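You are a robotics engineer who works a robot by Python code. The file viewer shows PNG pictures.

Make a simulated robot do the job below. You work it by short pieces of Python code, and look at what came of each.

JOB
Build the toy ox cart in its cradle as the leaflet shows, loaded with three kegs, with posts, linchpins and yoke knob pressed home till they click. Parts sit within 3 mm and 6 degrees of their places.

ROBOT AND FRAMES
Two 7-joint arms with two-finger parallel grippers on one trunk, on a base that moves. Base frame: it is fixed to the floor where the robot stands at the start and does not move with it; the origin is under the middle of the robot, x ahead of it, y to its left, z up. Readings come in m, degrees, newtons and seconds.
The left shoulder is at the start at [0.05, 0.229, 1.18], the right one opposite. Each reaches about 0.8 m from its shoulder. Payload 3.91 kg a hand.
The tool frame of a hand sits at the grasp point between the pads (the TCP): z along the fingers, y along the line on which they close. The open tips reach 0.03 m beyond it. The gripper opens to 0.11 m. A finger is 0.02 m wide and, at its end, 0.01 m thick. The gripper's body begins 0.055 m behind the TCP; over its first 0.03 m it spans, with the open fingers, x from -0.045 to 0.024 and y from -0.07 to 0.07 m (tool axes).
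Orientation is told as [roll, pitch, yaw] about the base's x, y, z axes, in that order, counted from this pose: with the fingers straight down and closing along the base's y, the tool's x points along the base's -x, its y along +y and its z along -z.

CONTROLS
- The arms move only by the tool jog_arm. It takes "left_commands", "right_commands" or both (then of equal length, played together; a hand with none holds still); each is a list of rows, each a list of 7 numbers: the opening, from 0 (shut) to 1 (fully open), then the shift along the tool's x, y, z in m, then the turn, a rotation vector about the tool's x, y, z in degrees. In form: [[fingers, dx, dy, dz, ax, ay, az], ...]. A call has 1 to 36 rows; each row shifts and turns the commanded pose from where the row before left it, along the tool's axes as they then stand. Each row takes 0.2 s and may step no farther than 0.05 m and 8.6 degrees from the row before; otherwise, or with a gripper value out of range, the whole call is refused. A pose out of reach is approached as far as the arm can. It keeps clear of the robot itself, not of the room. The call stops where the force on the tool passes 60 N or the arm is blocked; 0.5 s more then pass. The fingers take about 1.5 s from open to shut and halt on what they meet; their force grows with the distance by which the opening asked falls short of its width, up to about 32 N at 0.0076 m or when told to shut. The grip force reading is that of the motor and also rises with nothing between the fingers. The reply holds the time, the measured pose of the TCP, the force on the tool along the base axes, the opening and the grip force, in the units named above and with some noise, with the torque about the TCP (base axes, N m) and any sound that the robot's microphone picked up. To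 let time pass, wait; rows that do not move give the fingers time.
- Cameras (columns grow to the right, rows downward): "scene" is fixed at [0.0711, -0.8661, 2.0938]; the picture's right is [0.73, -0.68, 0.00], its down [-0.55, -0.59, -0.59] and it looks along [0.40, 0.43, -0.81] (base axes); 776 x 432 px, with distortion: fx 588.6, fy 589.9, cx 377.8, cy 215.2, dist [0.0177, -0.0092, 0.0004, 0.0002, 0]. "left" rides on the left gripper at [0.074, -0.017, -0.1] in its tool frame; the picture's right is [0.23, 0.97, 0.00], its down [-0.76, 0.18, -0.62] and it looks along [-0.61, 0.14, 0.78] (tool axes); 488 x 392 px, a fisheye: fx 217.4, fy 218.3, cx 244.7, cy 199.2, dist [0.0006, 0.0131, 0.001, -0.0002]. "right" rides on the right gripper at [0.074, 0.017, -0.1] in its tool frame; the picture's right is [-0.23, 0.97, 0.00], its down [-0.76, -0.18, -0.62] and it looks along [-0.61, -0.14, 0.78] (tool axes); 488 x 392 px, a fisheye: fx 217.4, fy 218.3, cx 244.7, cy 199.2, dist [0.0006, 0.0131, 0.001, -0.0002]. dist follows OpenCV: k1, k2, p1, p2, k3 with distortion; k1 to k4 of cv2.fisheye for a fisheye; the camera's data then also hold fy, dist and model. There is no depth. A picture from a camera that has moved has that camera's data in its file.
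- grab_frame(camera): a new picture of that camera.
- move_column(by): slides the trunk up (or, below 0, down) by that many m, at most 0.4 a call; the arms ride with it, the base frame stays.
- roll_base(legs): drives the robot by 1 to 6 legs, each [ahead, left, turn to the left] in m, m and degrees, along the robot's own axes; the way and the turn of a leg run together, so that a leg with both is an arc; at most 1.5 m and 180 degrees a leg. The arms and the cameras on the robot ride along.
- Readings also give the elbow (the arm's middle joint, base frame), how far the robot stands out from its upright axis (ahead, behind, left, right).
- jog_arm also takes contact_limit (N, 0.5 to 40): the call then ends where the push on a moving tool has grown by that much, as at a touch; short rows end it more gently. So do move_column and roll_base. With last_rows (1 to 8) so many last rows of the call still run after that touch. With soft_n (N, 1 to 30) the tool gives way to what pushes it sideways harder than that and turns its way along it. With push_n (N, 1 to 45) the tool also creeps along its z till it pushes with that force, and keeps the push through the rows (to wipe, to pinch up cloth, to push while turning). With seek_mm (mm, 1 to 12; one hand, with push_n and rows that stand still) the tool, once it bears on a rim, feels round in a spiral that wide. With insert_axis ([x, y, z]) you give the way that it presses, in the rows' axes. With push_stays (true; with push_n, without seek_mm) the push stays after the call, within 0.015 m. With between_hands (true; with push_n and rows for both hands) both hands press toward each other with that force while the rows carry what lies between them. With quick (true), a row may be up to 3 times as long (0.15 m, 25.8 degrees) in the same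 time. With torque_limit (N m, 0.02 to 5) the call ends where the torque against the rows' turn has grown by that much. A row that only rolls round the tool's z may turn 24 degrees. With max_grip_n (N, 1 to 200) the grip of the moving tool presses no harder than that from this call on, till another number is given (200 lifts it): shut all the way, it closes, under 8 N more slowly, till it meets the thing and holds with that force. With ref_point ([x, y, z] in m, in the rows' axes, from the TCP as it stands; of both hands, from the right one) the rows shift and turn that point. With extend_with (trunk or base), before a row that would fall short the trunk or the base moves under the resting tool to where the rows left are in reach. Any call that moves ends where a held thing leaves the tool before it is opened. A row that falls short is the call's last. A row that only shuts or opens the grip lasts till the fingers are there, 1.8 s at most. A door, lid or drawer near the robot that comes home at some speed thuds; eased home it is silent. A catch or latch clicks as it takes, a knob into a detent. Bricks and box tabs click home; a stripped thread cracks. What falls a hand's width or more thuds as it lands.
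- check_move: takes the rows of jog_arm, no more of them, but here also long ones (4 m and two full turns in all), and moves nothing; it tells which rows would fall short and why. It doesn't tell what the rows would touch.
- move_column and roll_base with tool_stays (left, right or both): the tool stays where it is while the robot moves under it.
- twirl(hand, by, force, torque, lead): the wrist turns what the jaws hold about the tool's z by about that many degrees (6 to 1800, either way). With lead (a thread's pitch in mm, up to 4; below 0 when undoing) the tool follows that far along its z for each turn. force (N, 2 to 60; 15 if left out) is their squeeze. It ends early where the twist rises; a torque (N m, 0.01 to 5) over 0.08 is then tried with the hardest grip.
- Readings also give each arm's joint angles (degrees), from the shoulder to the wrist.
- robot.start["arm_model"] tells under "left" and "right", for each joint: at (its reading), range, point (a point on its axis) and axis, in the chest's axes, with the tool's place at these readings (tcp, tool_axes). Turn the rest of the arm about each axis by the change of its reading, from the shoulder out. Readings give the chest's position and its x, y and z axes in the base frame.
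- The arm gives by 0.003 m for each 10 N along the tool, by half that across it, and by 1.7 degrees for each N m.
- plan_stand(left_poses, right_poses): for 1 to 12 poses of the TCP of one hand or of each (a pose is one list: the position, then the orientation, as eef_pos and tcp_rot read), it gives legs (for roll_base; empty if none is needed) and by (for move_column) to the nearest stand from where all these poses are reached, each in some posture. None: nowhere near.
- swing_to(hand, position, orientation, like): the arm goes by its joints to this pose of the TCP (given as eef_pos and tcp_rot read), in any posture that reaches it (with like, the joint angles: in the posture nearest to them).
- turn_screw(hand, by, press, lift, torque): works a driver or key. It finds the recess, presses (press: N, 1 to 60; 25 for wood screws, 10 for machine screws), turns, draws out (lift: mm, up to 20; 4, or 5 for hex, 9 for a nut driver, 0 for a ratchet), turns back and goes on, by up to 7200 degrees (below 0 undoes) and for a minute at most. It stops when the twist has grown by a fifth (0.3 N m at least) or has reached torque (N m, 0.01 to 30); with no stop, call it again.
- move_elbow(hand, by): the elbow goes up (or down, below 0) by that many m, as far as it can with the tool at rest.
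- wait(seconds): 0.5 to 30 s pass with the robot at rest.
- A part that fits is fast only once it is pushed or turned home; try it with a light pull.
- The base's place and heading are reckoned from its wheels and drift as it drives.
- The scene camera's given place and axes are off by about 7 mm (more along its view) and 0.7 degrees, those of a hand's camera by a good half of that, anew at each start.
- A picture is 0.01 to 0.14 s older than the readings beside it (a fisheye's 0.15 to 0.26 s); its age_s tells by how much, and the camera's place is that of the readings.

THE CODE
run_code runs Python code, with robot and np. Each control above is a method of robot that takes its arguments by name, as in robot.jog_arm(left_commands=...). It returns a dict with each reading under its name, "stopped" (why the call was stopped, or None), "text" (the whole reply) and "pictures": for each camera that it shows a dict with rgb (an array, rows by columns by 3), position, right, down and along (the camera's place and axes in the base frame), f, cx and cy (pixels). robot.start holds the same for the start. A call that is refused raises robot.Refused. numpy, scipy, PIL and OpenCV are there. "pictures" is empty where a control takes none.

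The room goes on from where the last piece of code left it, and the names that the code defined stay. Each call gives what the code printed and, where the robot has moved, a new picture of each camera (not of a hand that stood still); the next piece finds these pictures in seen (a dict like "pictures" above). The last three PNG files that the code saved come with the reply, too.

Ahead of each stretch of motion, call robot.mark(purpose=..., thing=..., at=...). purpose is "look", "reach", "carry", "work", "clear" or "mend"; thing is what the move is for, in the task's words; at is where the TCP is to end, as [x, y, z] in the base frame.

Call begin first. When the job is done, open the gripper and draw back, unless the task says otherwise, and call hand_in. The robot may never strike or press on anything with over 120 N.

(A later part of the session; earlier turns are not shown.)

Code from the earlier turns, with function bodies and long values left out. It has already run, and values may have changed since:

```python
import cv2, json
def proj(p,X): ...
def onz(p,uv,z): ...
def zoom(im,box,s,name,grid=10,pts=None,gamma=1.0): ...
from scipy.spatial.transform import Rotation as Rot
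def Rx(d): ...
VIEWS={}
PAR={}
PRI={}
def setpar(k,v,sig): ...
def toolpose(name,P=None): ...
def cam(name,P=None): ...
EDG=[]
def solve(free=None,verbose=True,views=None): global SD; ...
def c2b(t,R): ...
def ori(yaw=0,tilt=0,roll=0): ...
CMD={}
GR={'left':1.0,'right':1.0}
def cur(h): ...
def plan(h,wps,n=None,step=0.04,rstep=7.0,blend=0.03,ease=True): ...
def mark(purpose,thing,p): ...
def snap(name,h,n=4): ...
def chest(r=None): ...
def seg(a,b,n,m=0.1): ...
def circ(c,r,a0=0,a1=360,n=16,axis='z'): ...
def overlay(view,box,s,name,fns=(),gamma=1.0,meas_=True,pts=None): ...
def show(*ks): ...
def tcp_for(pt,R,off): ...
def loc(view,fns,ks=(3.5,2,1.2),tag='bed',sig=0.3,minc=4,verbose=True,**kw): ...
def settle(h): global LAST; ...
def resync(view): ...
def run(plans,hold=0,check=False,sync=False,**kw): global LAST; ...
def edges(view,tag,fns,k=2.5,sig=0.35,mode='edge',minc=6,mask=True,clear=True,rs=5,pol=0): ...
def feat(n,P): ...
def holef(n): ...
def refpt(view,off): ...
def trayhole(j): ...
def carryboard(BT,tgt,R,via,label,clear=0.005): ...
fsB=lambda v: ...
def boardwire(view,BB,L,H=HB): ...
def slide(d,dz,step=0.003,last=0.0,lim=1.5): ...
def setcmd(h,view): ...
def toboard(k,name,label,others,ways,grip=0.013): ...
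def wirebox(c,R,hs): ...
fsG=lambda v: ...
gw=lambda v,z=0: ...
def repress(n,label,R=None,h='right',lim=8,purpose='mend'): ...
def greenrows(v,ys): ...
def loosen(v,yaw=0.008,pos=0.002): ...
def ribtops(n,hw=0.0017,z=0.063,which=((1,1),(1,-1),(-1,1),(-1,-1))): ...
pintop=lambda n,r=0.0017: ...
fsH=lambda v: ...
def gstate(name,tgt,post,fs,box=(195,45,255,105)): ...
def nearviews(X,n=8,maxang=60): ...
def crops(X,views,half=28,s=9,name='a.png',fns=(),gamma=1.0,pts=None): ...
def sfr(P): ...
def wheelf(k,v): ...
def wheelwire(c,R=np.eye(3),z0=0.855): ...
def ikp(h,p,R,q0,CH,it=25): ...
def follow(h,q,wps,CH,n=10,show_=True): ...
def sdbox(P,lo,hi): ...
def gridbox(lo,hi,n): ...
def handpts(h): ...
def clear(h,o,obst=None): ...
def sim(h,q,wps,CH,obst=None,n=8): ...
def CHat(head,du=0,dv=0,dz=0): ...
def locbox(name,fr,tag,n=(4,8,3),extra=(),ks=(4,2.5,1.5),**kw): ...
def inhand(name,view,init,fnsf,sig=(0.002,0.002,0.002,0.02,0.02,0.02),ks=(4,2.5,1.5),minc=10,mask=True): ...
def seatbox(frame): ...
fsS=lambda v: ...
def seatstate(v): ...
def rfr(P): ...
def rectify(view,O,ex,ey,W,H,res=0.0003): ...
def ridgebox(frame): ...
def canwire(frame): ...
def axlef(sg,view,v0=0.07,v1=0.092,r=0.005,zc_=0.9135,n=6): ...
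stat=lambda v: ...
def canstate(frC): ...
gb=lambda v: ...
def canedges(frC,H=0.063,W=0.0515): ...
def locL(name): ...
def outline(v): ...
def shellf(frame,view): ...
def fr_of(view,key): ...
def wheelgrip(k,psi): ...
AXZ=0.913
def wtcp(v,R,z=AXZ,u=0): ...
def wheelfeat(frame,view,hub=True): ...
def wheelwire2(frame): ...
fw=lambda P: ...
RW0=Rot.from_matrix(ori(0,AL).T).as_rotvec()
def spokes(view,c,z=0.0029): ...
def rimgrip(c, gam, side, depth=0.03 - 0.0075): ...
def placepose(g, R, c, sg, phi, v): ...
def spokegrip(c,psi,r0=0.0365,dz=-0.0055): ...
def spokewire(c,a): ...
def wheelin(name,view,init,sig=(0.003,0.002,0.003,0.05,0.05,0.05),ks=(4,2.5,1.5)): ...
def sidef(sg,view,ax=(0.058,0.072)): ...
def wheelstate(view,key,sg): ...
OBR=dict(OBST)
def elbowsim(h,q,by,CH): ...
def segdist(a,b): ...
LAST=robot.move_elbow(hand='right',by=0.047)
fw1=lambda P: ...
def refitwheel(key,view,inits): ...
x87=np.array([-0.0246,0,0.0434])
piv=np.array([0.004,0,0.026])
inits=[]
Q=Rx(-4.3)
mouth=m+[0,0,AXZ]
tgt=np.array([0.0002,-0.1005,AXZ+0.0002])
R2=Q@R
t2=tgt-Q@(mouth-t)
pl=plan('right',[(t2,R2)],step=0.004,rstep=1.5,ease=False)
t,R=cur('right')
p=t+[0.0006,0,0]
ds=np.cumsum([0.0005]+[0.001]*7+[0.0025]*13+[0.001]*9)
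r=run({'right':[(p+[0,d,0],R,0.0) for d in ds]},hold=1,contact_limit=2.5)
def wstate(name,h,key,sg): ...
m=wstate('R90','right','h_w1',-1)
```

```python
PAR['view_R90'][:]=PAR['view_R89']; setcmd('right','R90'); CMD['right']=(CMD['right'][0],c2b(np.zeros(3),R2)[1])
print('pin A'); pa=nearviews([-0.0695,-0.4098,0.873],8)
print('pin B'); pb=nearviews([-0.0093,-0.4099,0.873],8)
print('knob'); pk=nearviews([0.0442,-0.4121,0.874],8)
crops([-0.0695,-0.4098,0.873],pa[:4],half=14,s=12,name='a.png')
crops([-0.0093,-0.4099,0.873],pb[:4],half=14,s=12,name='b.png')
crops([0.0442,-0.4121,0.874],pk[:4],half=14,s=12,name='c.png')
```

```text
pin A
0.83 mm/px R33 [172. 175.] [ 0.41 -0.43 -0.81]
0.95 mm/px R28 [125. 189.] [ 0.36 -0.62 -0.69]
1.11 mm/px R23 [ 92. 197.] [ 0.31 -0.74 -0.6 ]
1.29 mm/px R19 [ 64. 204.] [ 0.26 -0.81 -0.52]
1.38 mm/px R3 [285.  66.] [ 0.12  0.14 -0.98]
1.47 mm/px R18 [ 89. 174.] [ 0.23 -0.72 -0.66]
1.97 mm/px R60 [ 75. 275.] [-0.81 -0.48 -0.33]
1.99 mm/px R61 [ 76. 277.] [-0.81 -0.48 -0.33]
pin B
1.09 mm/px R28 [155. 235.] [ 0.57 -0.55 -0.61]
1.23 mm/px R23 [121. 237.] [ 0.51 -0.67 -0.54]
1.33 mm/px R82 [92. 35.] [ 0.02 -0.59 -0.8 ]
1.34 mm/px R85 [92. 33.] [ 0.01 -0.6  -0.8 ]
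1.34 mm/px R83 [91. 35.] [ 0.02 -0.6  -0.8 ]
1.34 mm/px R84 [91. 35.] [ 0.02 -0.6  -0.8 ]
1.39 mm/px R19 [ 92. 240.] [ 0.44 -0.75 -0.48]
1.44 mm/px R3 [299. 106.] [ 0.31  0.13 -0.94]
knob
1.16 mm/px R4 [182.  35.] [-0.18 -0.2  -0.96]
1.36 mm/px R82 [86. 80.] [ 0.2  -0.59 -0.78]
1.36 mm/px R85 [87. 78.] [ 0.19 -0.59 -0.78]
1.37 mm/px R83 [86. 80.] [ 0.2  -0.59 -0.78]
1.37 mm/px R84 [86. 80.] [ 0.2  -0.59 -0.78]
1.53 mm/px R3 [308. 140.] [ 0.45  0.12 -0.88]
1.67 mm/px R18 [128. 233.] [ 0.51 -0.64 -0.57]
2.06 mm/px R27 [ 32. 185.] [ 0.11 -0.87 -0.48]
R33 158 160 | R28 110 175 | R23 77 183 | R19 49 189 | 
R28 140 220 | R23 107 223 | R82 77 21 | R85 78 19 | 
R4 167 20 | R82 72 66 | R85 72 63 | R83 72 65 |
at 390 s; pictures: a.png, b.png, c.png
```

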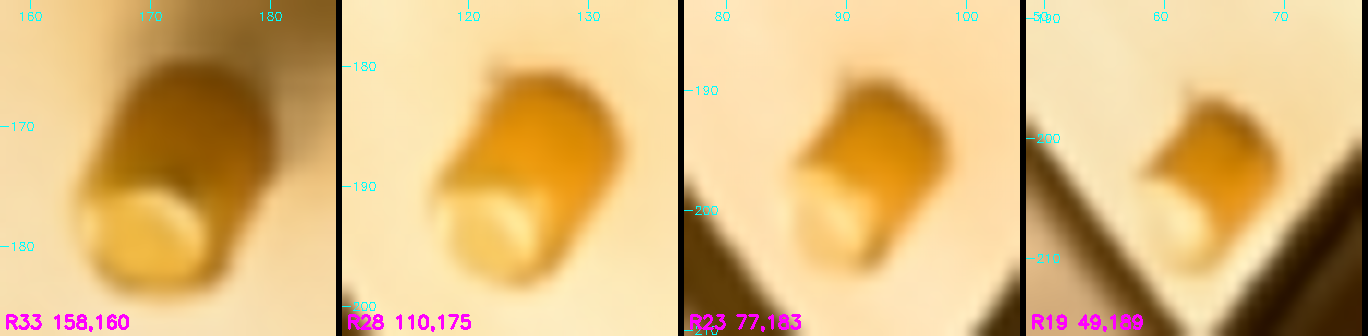

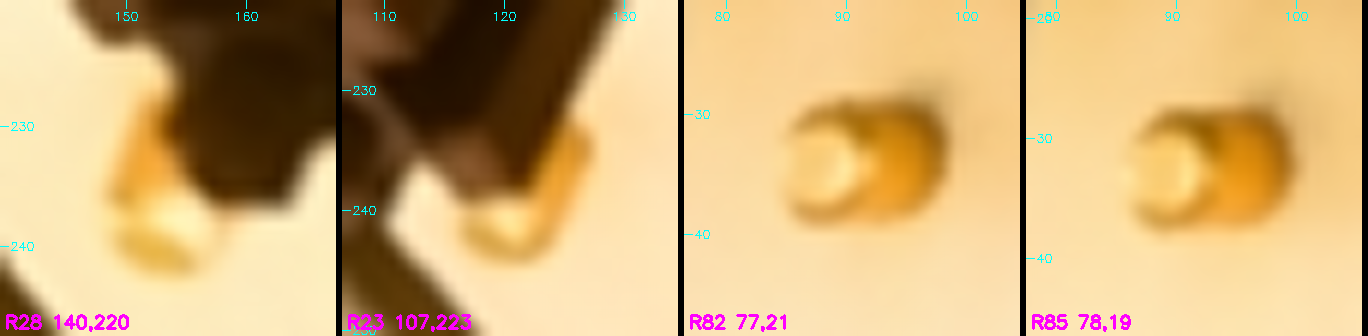

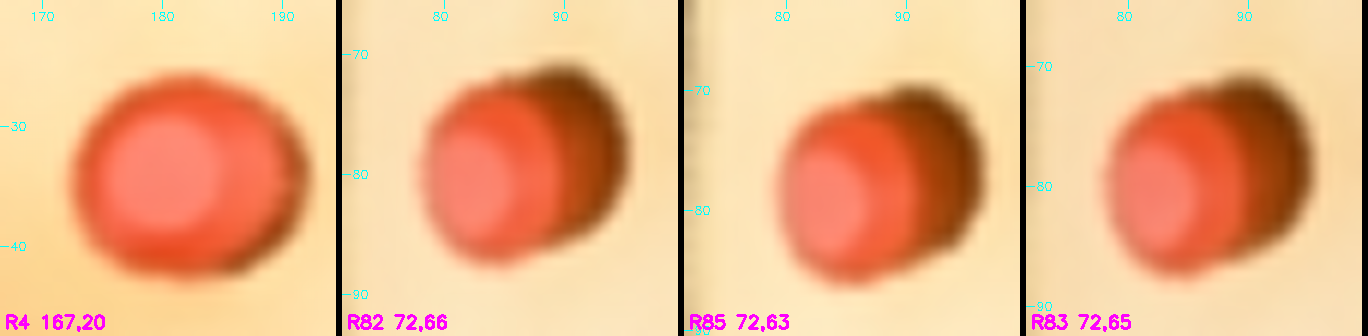

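```python
def cylfeat(get,view,top=True,bottom=True,sides=True,n=8):
    """get(P)->(base centre, axis (unit, up), r, h)"""
    def basis(P):
        c,ax,r,h=get(P); d=cam(view,P)['position']-c; d=d-ax*(d@ax); D=np.linalg.norm(d); e1=d/D; return c,ax,r,h,e1,np.cross(ax,e1),D
    def ring(P,a0,a1,hh):
        c,ax,r,h,e1,e2,D=basis(P); t=np.radians(np.linspace(a0,a1,n)); return c+ax*h*hh+r*(np.cos(t)[:,None]*e1+np.sin(t)[:,None]*e2)
    def side(P,s):
        c,ax,r,h,e1,e2,D=basis(P); a=s*np.arccos(min(r/D,0.99)); p=c+r*(np.cos(a)*e1+np.sin(a)*e2); return seg(p,p+ax*h,5,0.15)
    out=[]
    if bottom: out.append(lambda P:ring(P,-70,70,0))
    if top: out.append(lambda P:ring(P,110,250,1))
    if sides: out+=[lambda P:side(P,1),lambda P:side(P,-1)]
    return out
def cylwire(get):
    c,ax,r,h=get(PAR); e1=np.cross(ax,[0.3,0.9,0.1]); e1/=np.linalg.norm(e1); e2=np.cross(ax,e1); t=np.radians(np.linspace(0,360,25))[:,None]
    return [c+ax*h*k+r*(np.cos(t)*e1+np.sin(t)*e2) for k in (0,1)]
Z=np.array([0,0,1.])
setpar('pinA',[-0.0695,-0.4098],0.003); setpar('pinB',[-0.0093,-0.4099],0.003); setpar('pind',[0.0053,0.013],[0.001,0.003])
setpar('knob',[0.0442,-0.4121],0.003); setpar('knd',[0.0097,0.0125],[0.001,0.003])
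gA=lambda P:(np.r_[P['pinA'],0.8672],Z,*P['pind']); gB=lambda P:(np.r_[P['pinB'],0.8672],Z,*P['pind']); gK=lambda P:(np.r_[P['knob'],0.8672],Z,*P['knd'])
for kk in (2.5,1.5,1.2):
    for v in ('R33','R28','R23','R3'): edges(v,'pinA',cylfeat(gA,v),k=kk,sig=0.4,minc=6)
    for v in ('R82','R85','R3'): edges(v,'pinB',cylfeat(gB,v),k=kk,sig=0.4,minc=6)
    for v in ('R82','R85','R4','R3','R18'): edges(v,'knob',cylfeat(gK,v,top=False),k=kk,sig=0.4,minc=6)
    solve(free=['pinA','pinB','pind','knob','knd'],views=['R33','R28','R23','R3','R82','R85','R4','R18'],verbose=kk==1.2)
crops(gA(PAR)[0]+[0,0,0.006],['R33','R28','R23','R3'],half=14,s=12,name='a.png',fns=cylwire(gA))
crops(gB(PAR)[0]+[0,0,0.006],['R82','R85','R3'],half=14,s=12,name='b.png',fns=cylwire(gB))
crops(gK(PAR)[0]+[0,0,0.008],['R4','R82','R3','R18'],half=14,s=12,name='c.png',fns=cylwire(gK)+[circ(np.r_[PAR['knob'],0.8852],0.0055,-5,365,20)])
```

```text
cost 295.1 n 821
pinA [-0.0699 -0.4095] sd [0.1 0.1]
pinB [-0.0103 -0.4097] sd [0.1 0.1]
pind [0.0056 0.012 ] sd [0.  0.2]
knob [ 0.0441 -0.4121] sd [0.1 0.1]
knd [0.0091 0.0125] sd [0.1 3. ]
R33 158 160 | R28 110 175 | R23 77 183 | R3 271 51 | 
R82 77 20 | R85 78 18 | R3 285 91 | 
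R4 167 20 | R82 71 66 | R3 293 125 | R18 113 219 |
at 390 s; pictures: a.png, b.png, c.png
```

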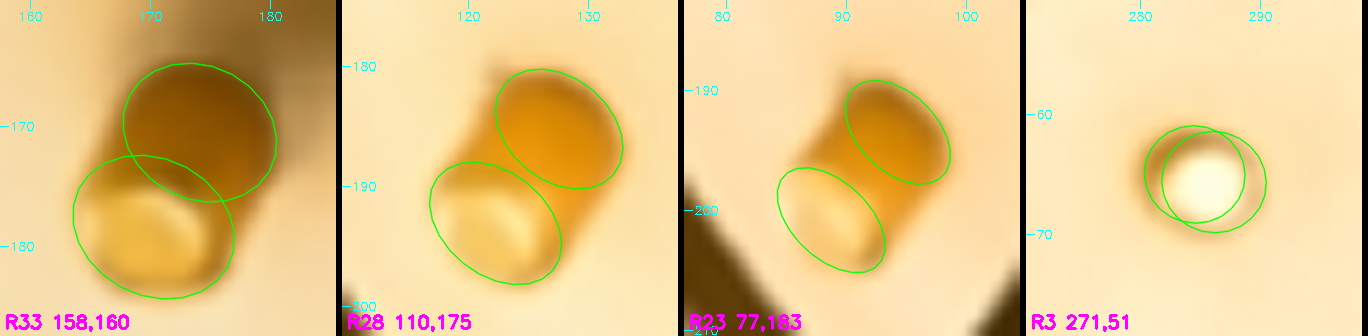

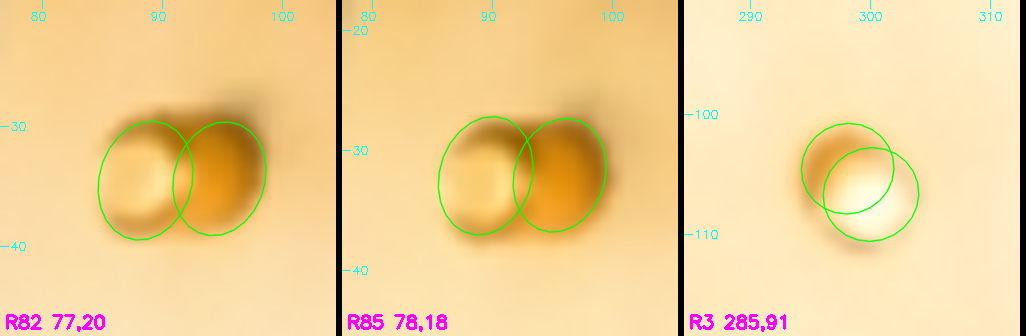

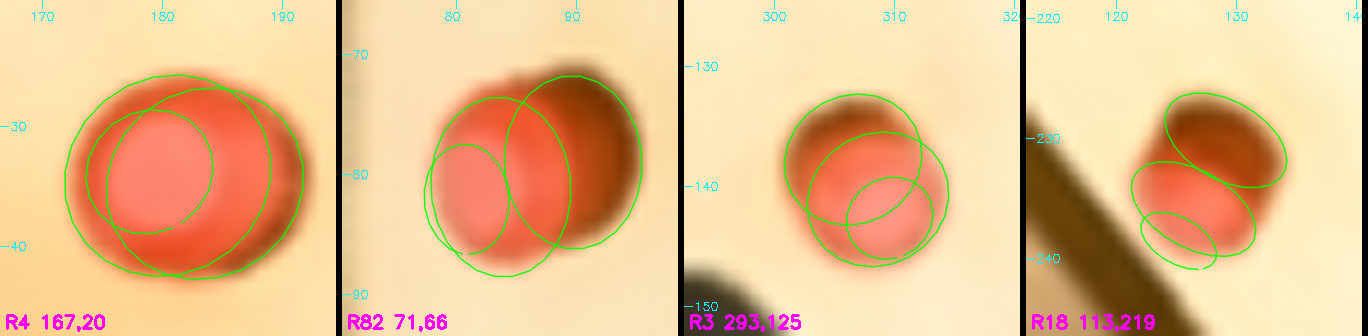

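```python
OBR['rwheel']=([-0.058,-0.079,0.85],[0.058,-0.05,0.972]); OBR['lwheel']=([-0.058,0.05,0.85],[0.058,0.079,0.972])
def pingrip(base,psi,tilt=-30,d=0.005,lift=0.0015):
    """base: centre of the head's underside"""
    R=ori(psi,tilt); h=np.sign(tilt)*np.array([np.cos(np.radians(psi)),np.sin(np.radians(psi)),0])
    corner=np.array(base)-h*d+[0,0,lift]
    return corner-R@[np.sign(tilt)*0.0096,0,0.0295],R
qn=np.array(LAST['right_joint angles']); t,R=cur('right'); CH=chest()
for psi in (-45,-70,-20):
    print('psi',psi)
    gB_,RB=pingrip(np.r_[PAR['pinB'],0.8672],psi); gA_,RA=pingrip(np.r_[PAR['pinA'],0.8672],psi)
    pR,RpR=pingrip([0,-0.0854,0.9185],-90); pL,RpL=pingrip([0,0.0854,0.9185],90)
    q1=sim('right',qn,[(t+[0,-0.03,0.005],R),((0.0,-0.25,1.0),ori((psi-90)/2,-40)),(gB_+[0,0,0.05],RB),(gB_,RB,'pinB'),(gB_+[0,0,0.06],RB),(pR+[0,-0.03,0.05],RpR),(pR,RpR,'right'),(pR+[0,-0.05,0.05],RpR),(gA_+[0,0,0.05],RA),(gA_,RA,'pinA'),(gA_+[0,0,0.06],RA),((0,-0.2,1.12),ori(-20,-10)),((0,0,1.16),ori(40,-10)),(pL+[0,0.04,0.12],RpL),(pL,RpL,'left')],CH,OBR)
```

```text
psi -45
           [-0.002 -0.122  0.962] [  86   86 -112  131  -61   25  -57] err 0.000 clr 0.061 body/rwheel elb [-0.12 -0.53  1.17] J2max 85
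           [ 0.   -0.25  1.  ] [  95   98 -102  121  -55   72  -76] err 0.000 clr 0.071 body/yoke elb [-0.18 -0.56  1.18] J2max 97
           [-0.002 -0.418  0.949] [  92  105 -104  104  -66   92 -117] err 0.000 clr 0.091 body/yoke elb [-0.22 -0.57  1.18] J2max 104
pinB       [-0.002 -0.418  0.899] [  89  102 -111  101  -67   83 -121] err 0.000 clr 0.051 body/yoke elb [-0.2  -0.56  1.18] J2max 104
           [-0.002 -0.418  0.959] [  92  105 -103  104  -66   94 -116] err 0.000 clr 0.057 body/yoke elb [-0.22 -0.57  1.17] J2max 105
           [ 0.    -0.127  1.   ] [  95   78 -100  134  -85   57  -15] err 0.000 clr 0.081 cam/canopy elb [-0.08 -0.51  1.19] J2max 104
right      [ 0.    -0.097  0.95 ] [  89   70 -104  132  -96   49   -8] err 0.000 clr 0.028 cam/cartlow elb [-0.05 -0.48  1.18] J2max 76
           [ 0.    -0.147  1.   ] [  96   82 -100  135  -83   58  -20] err 0.000 clr 0.036 cam/cartlow elb [-0.1  -0.52  1.18] J2max 82
           [-0.062 -0.418  0.949] [  91  115 -104  115  -69   92 -116] err 0.000 clr 0.089 body/yoke elb [-0.28 -0.57  1.17] J2max 115
pinA       [-0.062 -0.418  0.899] [  90  112 -113  112  -71   83 -120] err 0.000 clr 0.057 body/tray elb [-0.26 -0.57  1.17] J2max 115
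           [-0.062 -0.418  0.959] [  91  116 -102  115  -68   93 -116] err 0.000 clr 0.061 body/yoke elb [-0.28 -0.57  1.17] J2max 115
           [ 0.   -0.2   1.12] [105  70 -81 122 -63 105 -81] err 0.000 clr 0.114 body/yoke elb [-0.06 -0.48  1.22] J2max 113
           [0.   0.   1.16] [ 105   25  -79   95  -65  111 -122] err 0.000 clr 0.122 body/ridge elb [ 0.03 -0.27  1.26] J2max 64
           [0.    0.137 1.07 ] [ 102  -10  -97   64  -75  114 -171] err 0.041 clr 0.116 body/ridge elb [-0.02 -0.09  1.24] J2max 20
left       [0.    0.097 0.95 ] [  89   -4 -101   70  -85  109 -171] err 0.027 clr 0.028 cam/cartlow elb [ 0.   -0.12  1.17] J2max -3
psi -70
           [-0.002 -0.122  0.962] [  86   86 -112  131  -61   25  -57] err 0.000 clr 0.061 body/rwheel elb [-0.12 -0.53  1.17] J2max 85
           [ 0.   -0.25  1.  ] [  94  103 -101  126  -59   65  -66] err 0.000 clr 0.070 body/yoke elb [-0.21 -0.56  1.17] J2max 102
           [-0.006 -0.42   0.949] [  91  113 -104  108  -64   82  -99] err 0.000 clr 0.100 body/yoke elb [-0.26 -0.57  1.17] J2max 112
pinB       [-0.006 -0.42   0.899] [  90  110 -112  105  -64   73 -104] err 0.000 clr 0.062 body/tray elb [-0.25 -0.57  1.17] J2max 112
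           [-0.006 -0.42   0.959] [  92  113 -102  108  -64   84  -98] err 0.000 clr 0.069 body/tray elb [-0.26 -0.57  1.17] J2max 113
           [ 0.    -0.127  1.   ] [ 94  78 -98 134 -85  57 -15] err 0.000 clr 0.081 cam/canopy elb [-0.08 -0.51  1.18] J2max 112
right      [ 0.    -0.097  0.95 ] [  87   70 -102  132  -96   50   -8] err 0.000 clr 0.028 cam/cartlow elb [-0.05 -0.48  1.17] J2max 76
           [ 0.    -0.147  1.   ] [ 94  82 -98 135 -83  58 -20] err 0.000 clr 0.036 cam/cartlow elb [-0.1  -0.52  1.18] J2max 82
           [-0.066 -0.42   0.949] [  90  124 -103  118  -66   82 -100] err 0.000 clr 0.098 body/yoke elb [-0.32 -0.57  1.18] J2max 123
pinA       [-0.066 -0.42   0.899] [  90  121 -113  115  -69   74 -104] err 0.000 clr 0.062 body/tray elb [-0.31 -0.57  1.17] J2max 123
           [-0.066 -0.42   0.959] [  90  124 -101  118  -65   84  -99] err 0.000 clr 0.069 body/tray elb [-0.32 -0.57  1.18] J2max 124
           [ 0.   -0.2   1.12] [102  70 -77 122 -63 106 -81] err 0.000 clr 0.126 body/yoke elb [-0.06 -0.48  1.21] J2max 120
           [0.   0.   1.16] [ 103   24  -76   95  -67  113 -121] err 0.000 clr 0.122 body/ridge elb [ 0.03 -0.26  1.25] J2max 63
           [0.    0.137 1.07 ] [ 102  -10  -97   64  -75  114 -171] err 0.041 clr 0.116 body/ridge elb [-0.02 -0.09  1.24] J2max 20
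left       [0.    0.097 0.95 ] [  89   -4 -101   70  -85  109 -171] err 0.027 clr 0.028 cam/cartlow elb [ 0.   -0.12  1.17] J2max -3
psi -20
           [-0.002 -0.122  0.962] [  86   86 -112  131  -61   25  -57] err 0.000 clr 0.061 body/rwheel elb [-0.12 -0.53  1.17] J2max 85
           [ 0.   -0.25  1.  ] [  95   92 -102  117  -53   79  -86] err 0.000 clr 0.071 body/yoke elb [-0.15 -0.55  1.18] J2max 92
           [ 0.    -0.414  0.949] [  92   98 -104  103  -72   99 -134] err 0.000 clr 0.080 body/yoke elb [-0.18 -0.56  1.18] J2max 97
pinB       [ 0.    -0.414  0.899] [  88   95 -110  100  -73   90 -137] err 0.000 clr 0.030 body/yoke elb [-0.17 -0.55  1.18] J2max 97
           [ 0.    -0.414  0.959] [  93   98 -103  104  -71  101 -133] err 0.000 clr 0.038 body/yoke elb [-0.18 -0.56  1.18] J2max 98
           [ 0.    -0.127  1.   ] [  97   78 -101  134  -85   57  -15] err 0.000 clr 0.081 cam/canopy elb [-0.08 -0.51  1.19] J2max 97
right      [ 0.    -0.097  0.95 ] [  90   70 -106  132  -96   49   -8] err 0.000 clr 0.028 cam/cartlow elb [-0.05 -0.48  1.18] J2max 76
           [ 0.    -0.147  1.   ] [  97   82 -101  135  -83   58  -20] err 0.000 clr 0.036 cam/cartlow elb [-0.1  -0.52  1.19] J2max 82
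           [-0.059 -0.413  0.949] [  92  108 -105  116  -74   99 -132] err 0.000 clr 0.084 body/yoke elb [-0.24 -0.57  1.17] J2max 108
pinA       [-0.059 -0.413  0.899] [  89  105 -112  113  -77   89 -135] err 0.000 clr 0.040 body/yoke elb [-0.22 -0.57  1.18] J2max 108
           [-0.059 -0.413  0.959] [  93  109 -103  116  -73  101 -131] err 0.000 clr 0.045 body/yoke elb [-0.24 -0.57  1.17] J2max 108
           [ 0.   -0.2   1.12] [108  70 -85 122 -62 104 -82] err 0.000 clr 0.114 body/yoke elb [-0.06 -0.49  1.22] J2max 106
           [0.   0.   1.16] [ 107   25  -81   95  -64  109 -123] err 0.000 clr 0.122 body/ridge elb [ 0.03 -0.27  1.27] J2max 64
           [0.    0.137 1.07 ] [ 102  -10  -97   64  -75  114 -171] err 0.041 clr 0.116 body/ridge elb [-0.02 -0.09  1.24] J2max 20
left       [0.    0.097 0.95 ] [  89   -4 -101   70  -85  109 -171] err 0.027 clr 0.028 cam/cartlow elb [ 0.   -0.12  1.17] J2max -3
at 390 s; pictures: none, as the robot has not moved
```

```python
t,R=cur('right'); mark('clear','wheel',t+[0,-0.03,0.005])
run({'right':[(t,R,0.0125/0.11)]},max_grip_n=200)
gB_,RB=pingrip(np.r_[PAR['pinB'],0.8672],-55)
pl=plan('right',[(t+[0,-0.03,0.004],R,0.0125),((0.0,-0.26,0.99),ori(-72,-42),0.02),(gB_+[0,0,0.05],RB,0.024),(gB_+[0,0,0.007],RB,0.024)],blend=0.02)
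c=run({'right':pl},check=True); assert 'every row' in c['text']
mark('reach','linchpin',gB_); run({'right':pl},hold=4)
snap('R91','right')
def loccyl(view,get,ks=(5,3,1.5),top=True):
    PRI['view_'+view]=(np.zeros(6),np.array([0.003,0.003,0.0005,0.001,0.001,0.001]))
    loc(view,cylfeat(get,view,top=top),ks=ks,tag='cyl',sig=0.4,minc=6,mask=False)
loccyl('R91',gB)
overlay('R91',(200,110,300,200),10,'a.png',cylwire(gB)); e=toolpose('R91')[0]-gB_; print(e*1000)
```

```text
right t=390.5 pos [-0.0018 -0.0935 0.9573] meas-cmd [0.2 -1.6 0.3] [0.30 0.11 0.01] F [0.2 0.1 -0.1] T [-0.04 0.02 0.00] w 0.0125 gf 0.1 q [87 79 -114 130 -69 20 -46]
12 rows: every row is in reach
right t=393.9 pos [-0.0037 -0.4195 0.9076] meas-cmd [0.0 -0.5 1.6] [0.16 0.11 -0.15] F [-0.1 -0.3 -0.3] T [0.03 -0.01 -0.01] w 0.0234 gf 0.2 q [86 105 -107 102 -64 80 -114]
R91 cyl 16 med 0.16 | 
view corr [-0.2  0.1 -0.1] [-0.  0.  0.] tool [-0.0037 -0.4182  0.9067]
[0.0594 0.8309 7.6046]
at 394 s; pictures: scene, right, a.png
```

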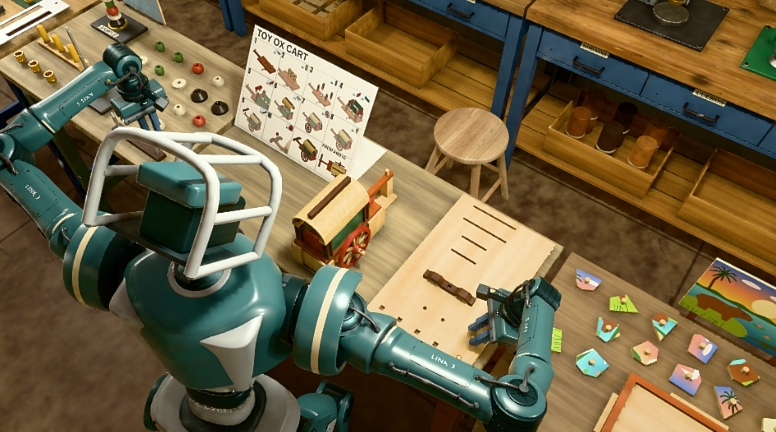

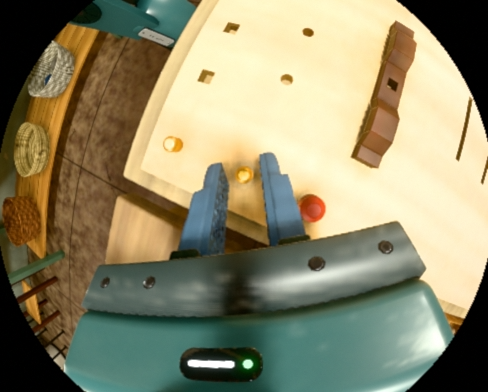

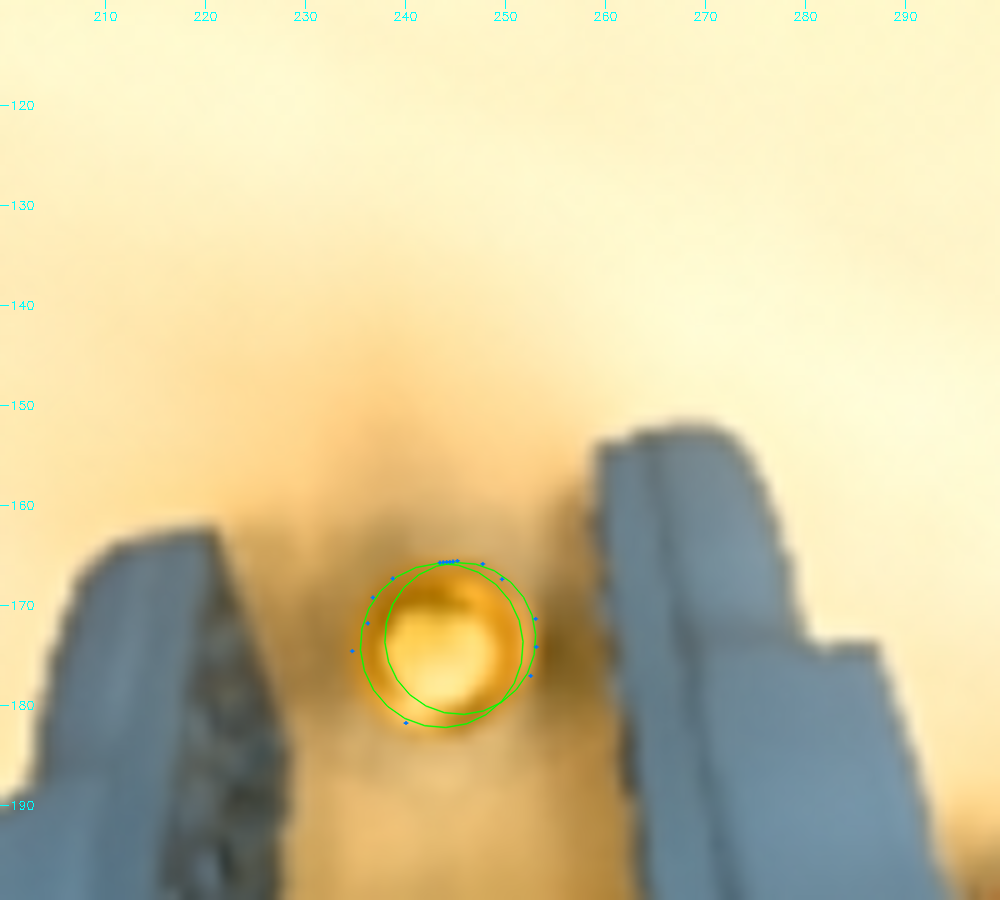

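```python
resync('R91'); t,R=cur('right'); g=t-e*[0.8,0.6,1.0]
r=run({'right':[(t+(g-t)*[1,1,a],R,GR['right']*s) for a,s in ((0.35,1),(0.6,0.95),(0.8,0.9),(1.0,0.85))]},hold=1,contact_limit=1.5)
t,R=cur('right'); r=run({'right':[(t,R,0.0)]},hold=2,max_grip_n=30)
snap('R92','right')
setpar('pind',[0.0059,0.0115],[0.0003,1e-5])
def pinin(view,key,z0=None,ks=(3,2,1.3),ax=None):
    """head underside centre in the tool frame; axis fixed"""
    f=lambda P:(toolpose(view,P)[0]+toolpose(view,P)[1]@P[key],toolpose(view,P)[1]@PAX,*P['pind'])
    def ring(P):
        c,a,r,h=f(P); e1=toolpose(view,P)[1][:,1]; e2=np.cross(a,e1); t=np.radians(np.r_[np.linspace(35,145,9)])[:,None]; return c+a*h*0.8+r*(np.cos(t)*e1+np.sin(t)*e2)
    def ring2(P):
        c,a,r,h=f(P); e1=toolpose(view,P)[1][:,1]; e2=np.cross(a,e1); t=np.radians(np.r_[np.linspace(215,325,9)])[:,None]; return c+a*h*0.8+r*(np.cos(t)*e1+np.sin(t)*e2)
    for kk in ks:
        edges(view,key,[ring,ring2],k=kk,sig=0.4,minc=8,mask=False); solve(free=[key],views=[view],verbose=False)
    show(key); return f
t_,R_=toolpose('R92'); PAX=R_.T@Z; PAX=np.array([PAX[0],0,PAX[2]]); print(PAX)
o=R_.T@(np.r_[PAR['pinB'],0.8672]-t_); print(o)
setpar('h_pin',o*[1,0,1],[0.001,0.0005,0.0007]); fP=pinin('R92','h_pin')
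overlay('R92',(215,145,275,200),15,'a.png',cylwire(fP));
```

```text
right t=395.1 pos [-0.0048 -0.4188 0.8974] meas-cmd [-1.1 -0.1 -1.6] [0.16 0.11 -0.15] F [0.2 0.2 0.3] T [0.03 0.02 0.01] w 0.0204 gf 0.0 q [85 105 -109 102 -64 78 -115]
right t=396.3 pos [-0.0048 -0.4188 0.8973] meas-cmd [-1.1 -0.1 -1.7] [0.16 0.11 -0.15] F [-0.0 -0.1 0.2] T [0.00 -0.03 0.02] w 0.0107 gf 32.2 q [85 105 -109 102 -64 78 -115]
[ 0.5026  0.     -0.8645]
[-0.0056  0.0003  0.0306]
h_pin [-0.0048  0.0007  0.0313] sd [0.4 0.2 0.6]
at 396 s; pictures: scene, right, a.png
```

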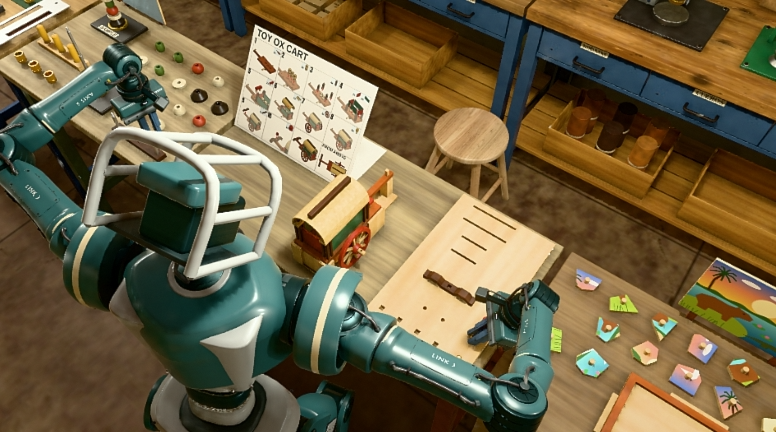

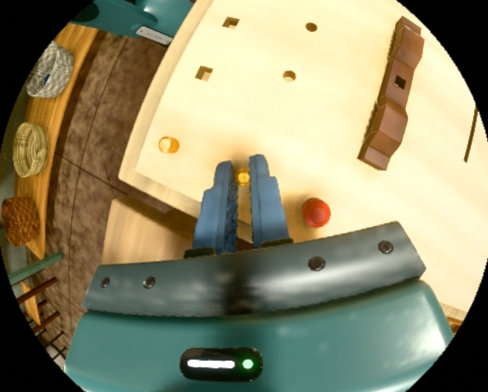

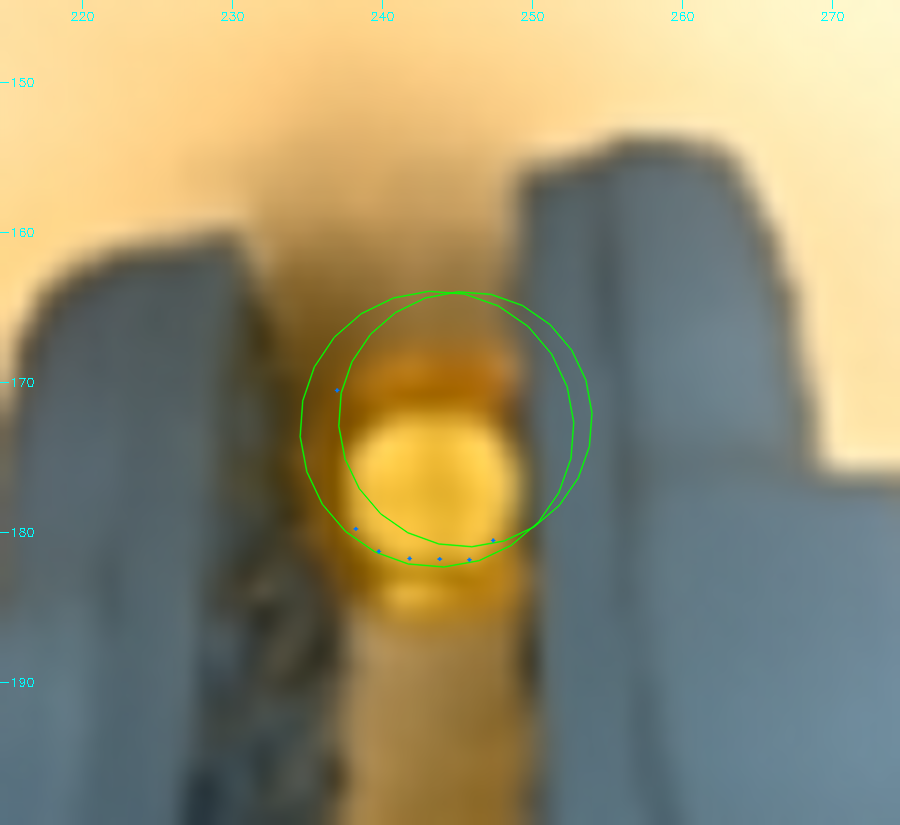

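```python
def blobc(view,uv0,r=4,ch=1,dark=False):
    im=VIEWS[view]['p']['rgb'].astype(float)[...,ch]; uv=np.array(uv0,float)
    for i in range(6):
        x0,y0=int(uv[0]-r-2),int(uv[1]-r-2); n=int(2*r+6); sub=cv2.resize(im[y0:y0+n,x0:x0+n],None,fx=6,fy=6,interpolation=cv2.INTER_CUBIC)
        yy,xx=np.mgrid[:sub.shape[0],:sub.shape[1]]; X=x0+(xx+0.5)/6-0.5; Y=y0+(yy+0.5)/6-0.5; m=(X-uv[0])**2+(Y-uv[1])**2<r*r
        s=-sub if dark else sub; lo,hi=np.percentile(s[m],[8,92]); w=np.clip((s-(lo+hi)/2)/(hi-lo)*4+0.5,0,1)*m
        uv=np.array([(w*X).sum(),(w*Y).sum()])/w.sum()
    return uv
for v in ('R91','R92'):
    EDG[:]=[x for x in EDG if x[0]!=v]; PAR['view_'+v][:]=0; PRI['view_'+v]=(np.zeros(6),np.array([0.003,0.003,0.001,0.001,0.001,0.002]))
    loc(v,trayhole(2)+trayhole(3)+cylfeat(gK,v,top=False,sides=False)+cylfeat(gA,v,bottom=False)+[lambda P:circ(np.r_[P['knob'],0.8787],0.0092,n=16)],ks=(3,2,1.3),tag='t',mask=False,minc=8)
u1=blobc('R91',(243.5,175),r=7); u2=blobc('R92',(243.3,176.8),r=7); print(u1,u2)
print(onz(cam('R91'),u1,0.8802),onz(cam('R92'),u2,0.8802),PAR['pinB'])
t_,R_=toolpose('R92'); print('top in tool',R_.T@(onz(cam('R92'),u2,0.8802)[0]-t_))
overlay('R92',(150,10,350,240),5,'a.png',trayhole(2)+trayhole(3)+cylwire(gA)+cylwire(gB)+cylwire(gK));
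```

```text
R91 t 63 med 0.35 | 
view corr [0.3 0.5 0.4] [ 0.1   0.01 -0.36] tool [-0.0031 -0.4178  0.9072]
R92 t 65 med 0.36 | 
view corr [-0.2  1.2  1.2] [ 0.09  0.   -0.43] tool [-0.0048 -0.4172  0.8977]
[243.3149 176.1668] [243.3088 177.4534]
[[-0.0093 -0.4106  0.8802]] [[-0.0098 -0.4098  0.8802]] [-0.0103 -0.4097]
top in tool [-0.0011  0.      0.0196]
at 396 s; pictures: a.png
```

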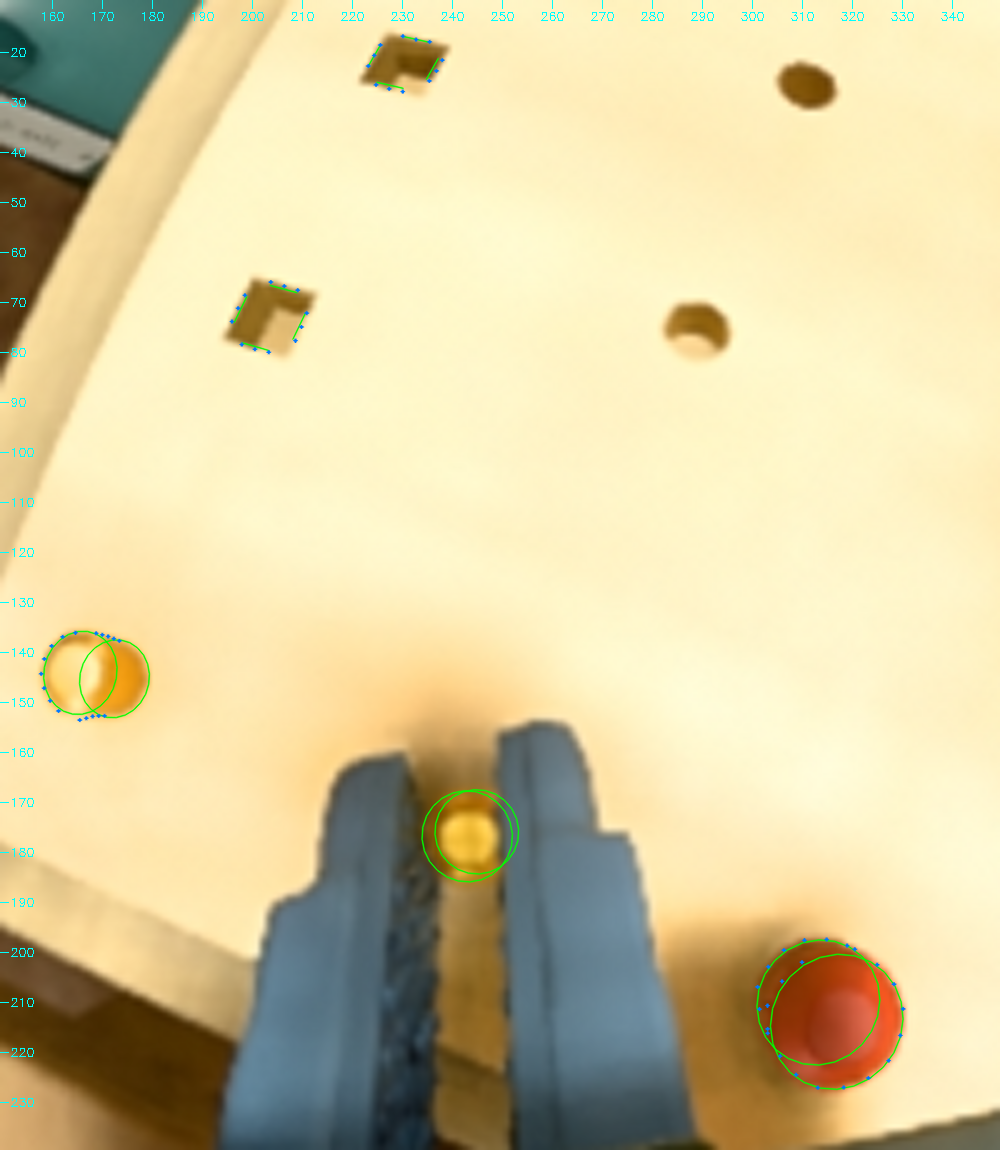

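```python
PT=np.array([-0.0009,0,0.0195]); PB=PT-0.013*PAX; print(PB)
resync('R92'); t,R=cur('right'); RpR=ori(-90,-30)
hp=tcp_for([0,-0.0865,0.942],RpR,PB)
pl=plan('right',[(t+[0,0,0.06],R),((0.0,-0.24,0.995),ori(-78,-30)),(hp+[0,-0.035,0.012],RpR),(hp,RpR)],blend=0.02)
c=run({'right':pl},check=True); assert 'every row' in c['text']
mark('carry','linchpin',hp-[0,0,0.023]); run({'right':pl},hold=4)
snap('R93','right')
zoom(VIEWS['R93']['p'],(130,50,360,250),5.5,'a.png',20,gamma=0.8)
setpar('axend',[0.0958],[0.002])
endf=lambda sg:[lambda P:seg([-0.003,sg*P['axend'][0],0.916],[0.003,sg*P['axend'][0],0.916],4,0)]
for v,sg in (('R62',1),('R63',1),('R72',-1),('R73',-1),('R76',-1),('L14',-1)):
    PAR['axend'][:]=0.0958
    for kk in (2,1.2): edges(v,'end',endf(sg),k=kk,sig=0.3,minc=3); solve(free=['axend'],views=[v],verbose=False)
    print(v,PAR['axend']); EDG[:]=[x for x in EDG if x[5]!='end']
```

```text
[-0.0074  0.      0.0307]
12 rows: every row is in reach
right t=399.6 pos [-0.0005 -0.0961 0.9725] meas-cmd [-0.5 -0.6 0.2] [0.20 -0.17 -0.05] F [0.4 0.1 -0.1] T [-0.03 0.00 0.03] w 0.0107 gf 32.1 q [89 71 -99 133 -93 53 -8]
R62 [0.0956]
R63 [0.0955]
R72 [0.0964]
R73 [0.0962]
R76 [0.0958]
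L14 [0.096]
at 400 s; pictures: scene, right, a.png
```

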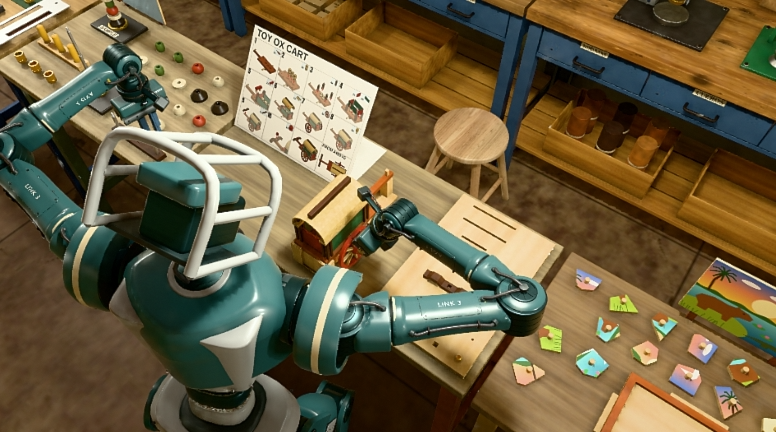

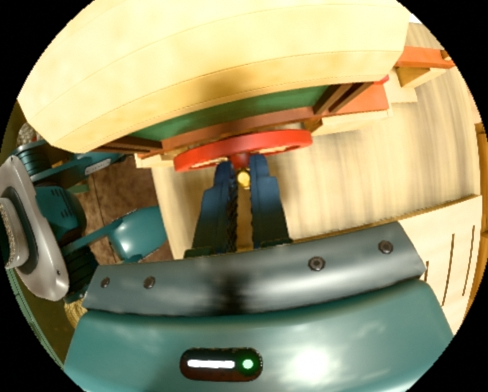

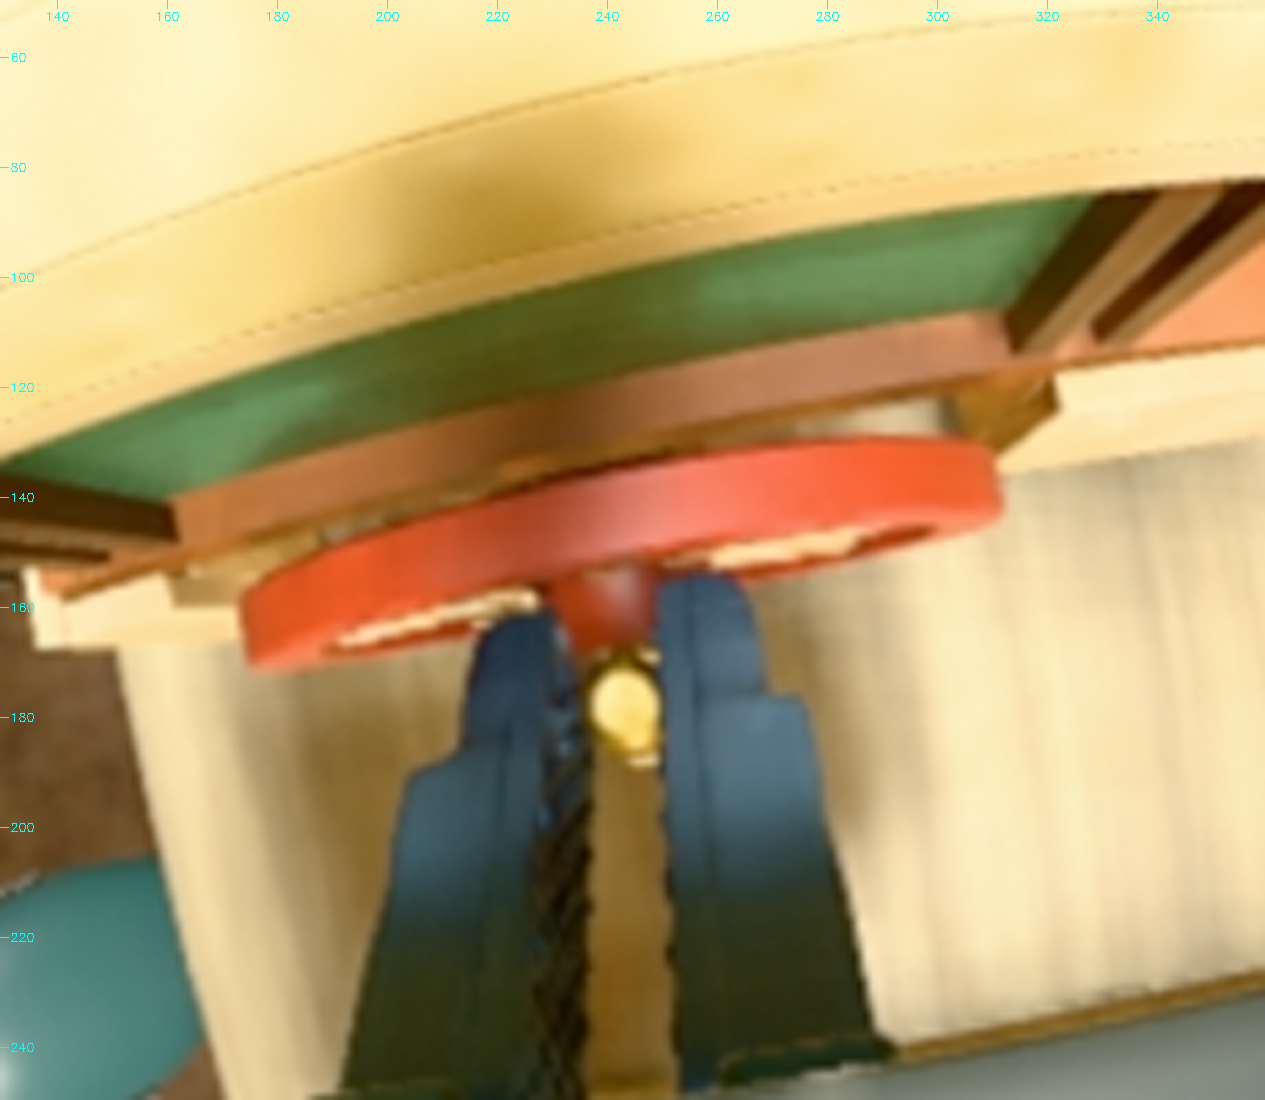

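```python
import inspect
v='R93'
print(np.round(cur('right')[0],4), np.round(toolpose(v)[0],4), PAR['axend'], PAR['W'], feat('axR',PAR), feat('axL',PAR))
fn=sidef(-1,v)+endf(-1)+holef('axR')
overlay(v,(90,60,400,330),4,'a.png',fn,gamma=0.8,meas_=False)
```

```text
[-0.     -0.0954  0.9723] [ 0.     -0.0957  0.9723] [0.096] [0.0577 0.0477 0.0041 0.0126 0.0112 0.0069] [ 0.     -0.0854  0.9185] [0.     0.0854 0.9185]
at 400 s; pictures: a.png
```

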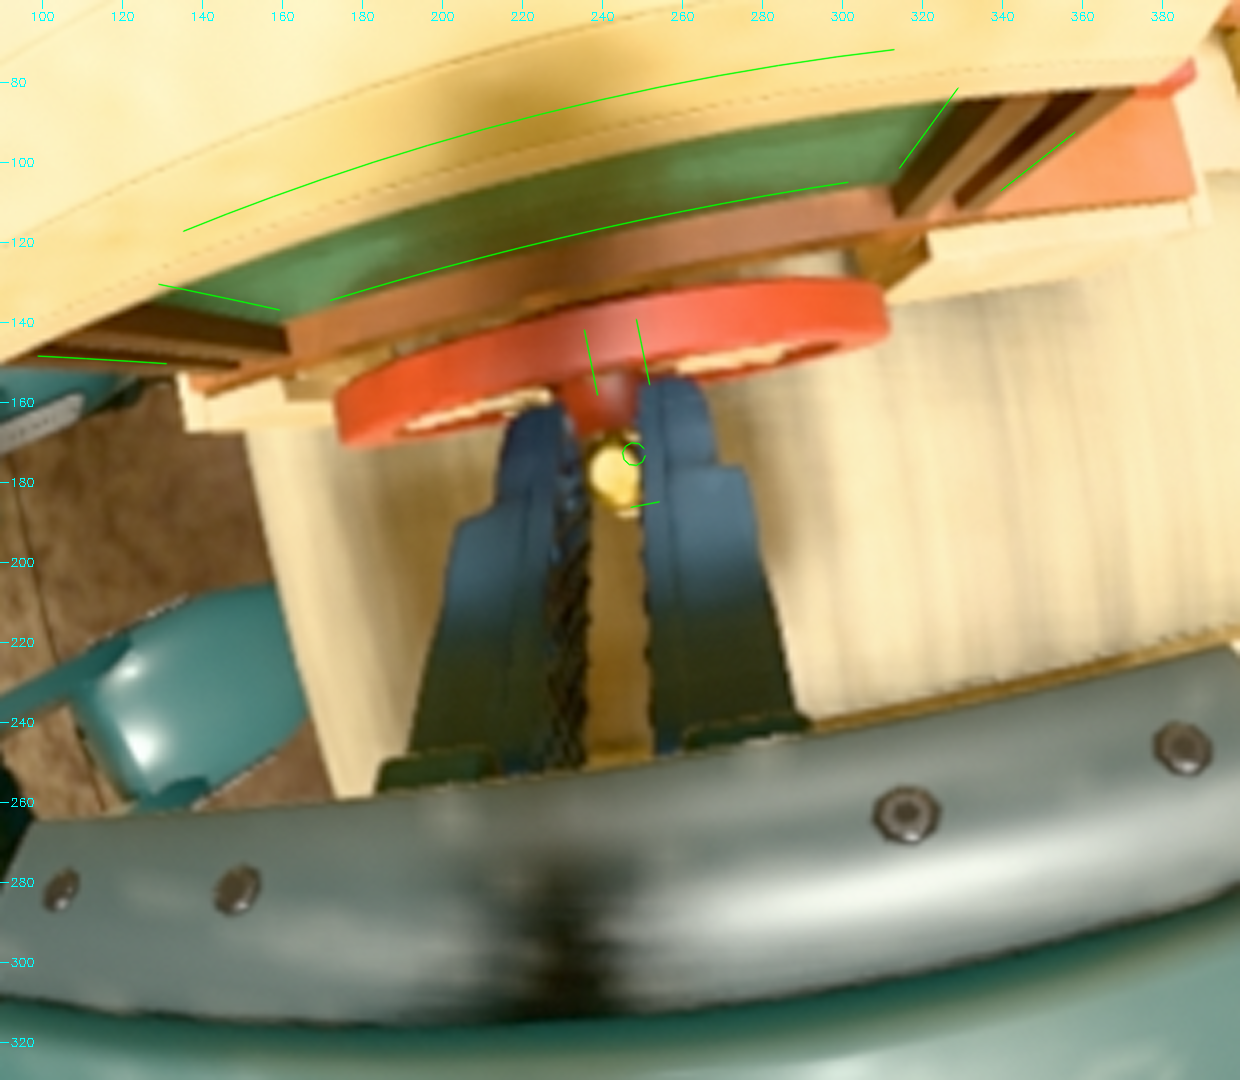

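```python
v='R93'
def sidefix(sg,view):
    f=sidef(sg,view); return [f[0]]+f[2:6]
def wfr(sg,vv=0.0656):
    R=np.array([[1,0,0],[0,0,sg],[0,-sg,0]],float)
    return lambda P:(np.array([0,sg*vv,0.913]),R)
loosen(v,0.008,0.003)
loc(v,sidefix(-1,v),ks=(4,2.5,1.5),tag='side')
fn=sidefix(-1,v)+endf(-1)+holef('axR')
t,R=wfr(-1)(PAR); print(np.linalg.det(R))
W=PAR['W']
wires=[circ([0,0,s*W[2]],W[0],0,360,60)@R.T+t for s in (1,-1)]+[circ([0,0,W[3]],W[4],0,360,30)@R.T+t]
hp=[refpt(v,PT),refpt(v,PB)]
print('head top',hp[0],'underside',hp[1], 'axis',toolpose(v)[1]@PAX)
overlay(v,(150,90,350,230),7,'a.png',fn+wires+[circ(hp[0],0.0058,n=20)],gamma=0.8)
```

```text
R93 side 39 med 0.12 | 
view corr [-0.9  0.4  3.8] [ 0.08 -0.03  0.01] tool [-0.0009 -0.0953  0.9761]
1.0
head top [-0.0009 -0.0863  0.9588] underside [-0.0008 -0.0863  0.9458] axis [-0.0029 -0.0021  1.    ]
at 400 s; pictures: a.png
```

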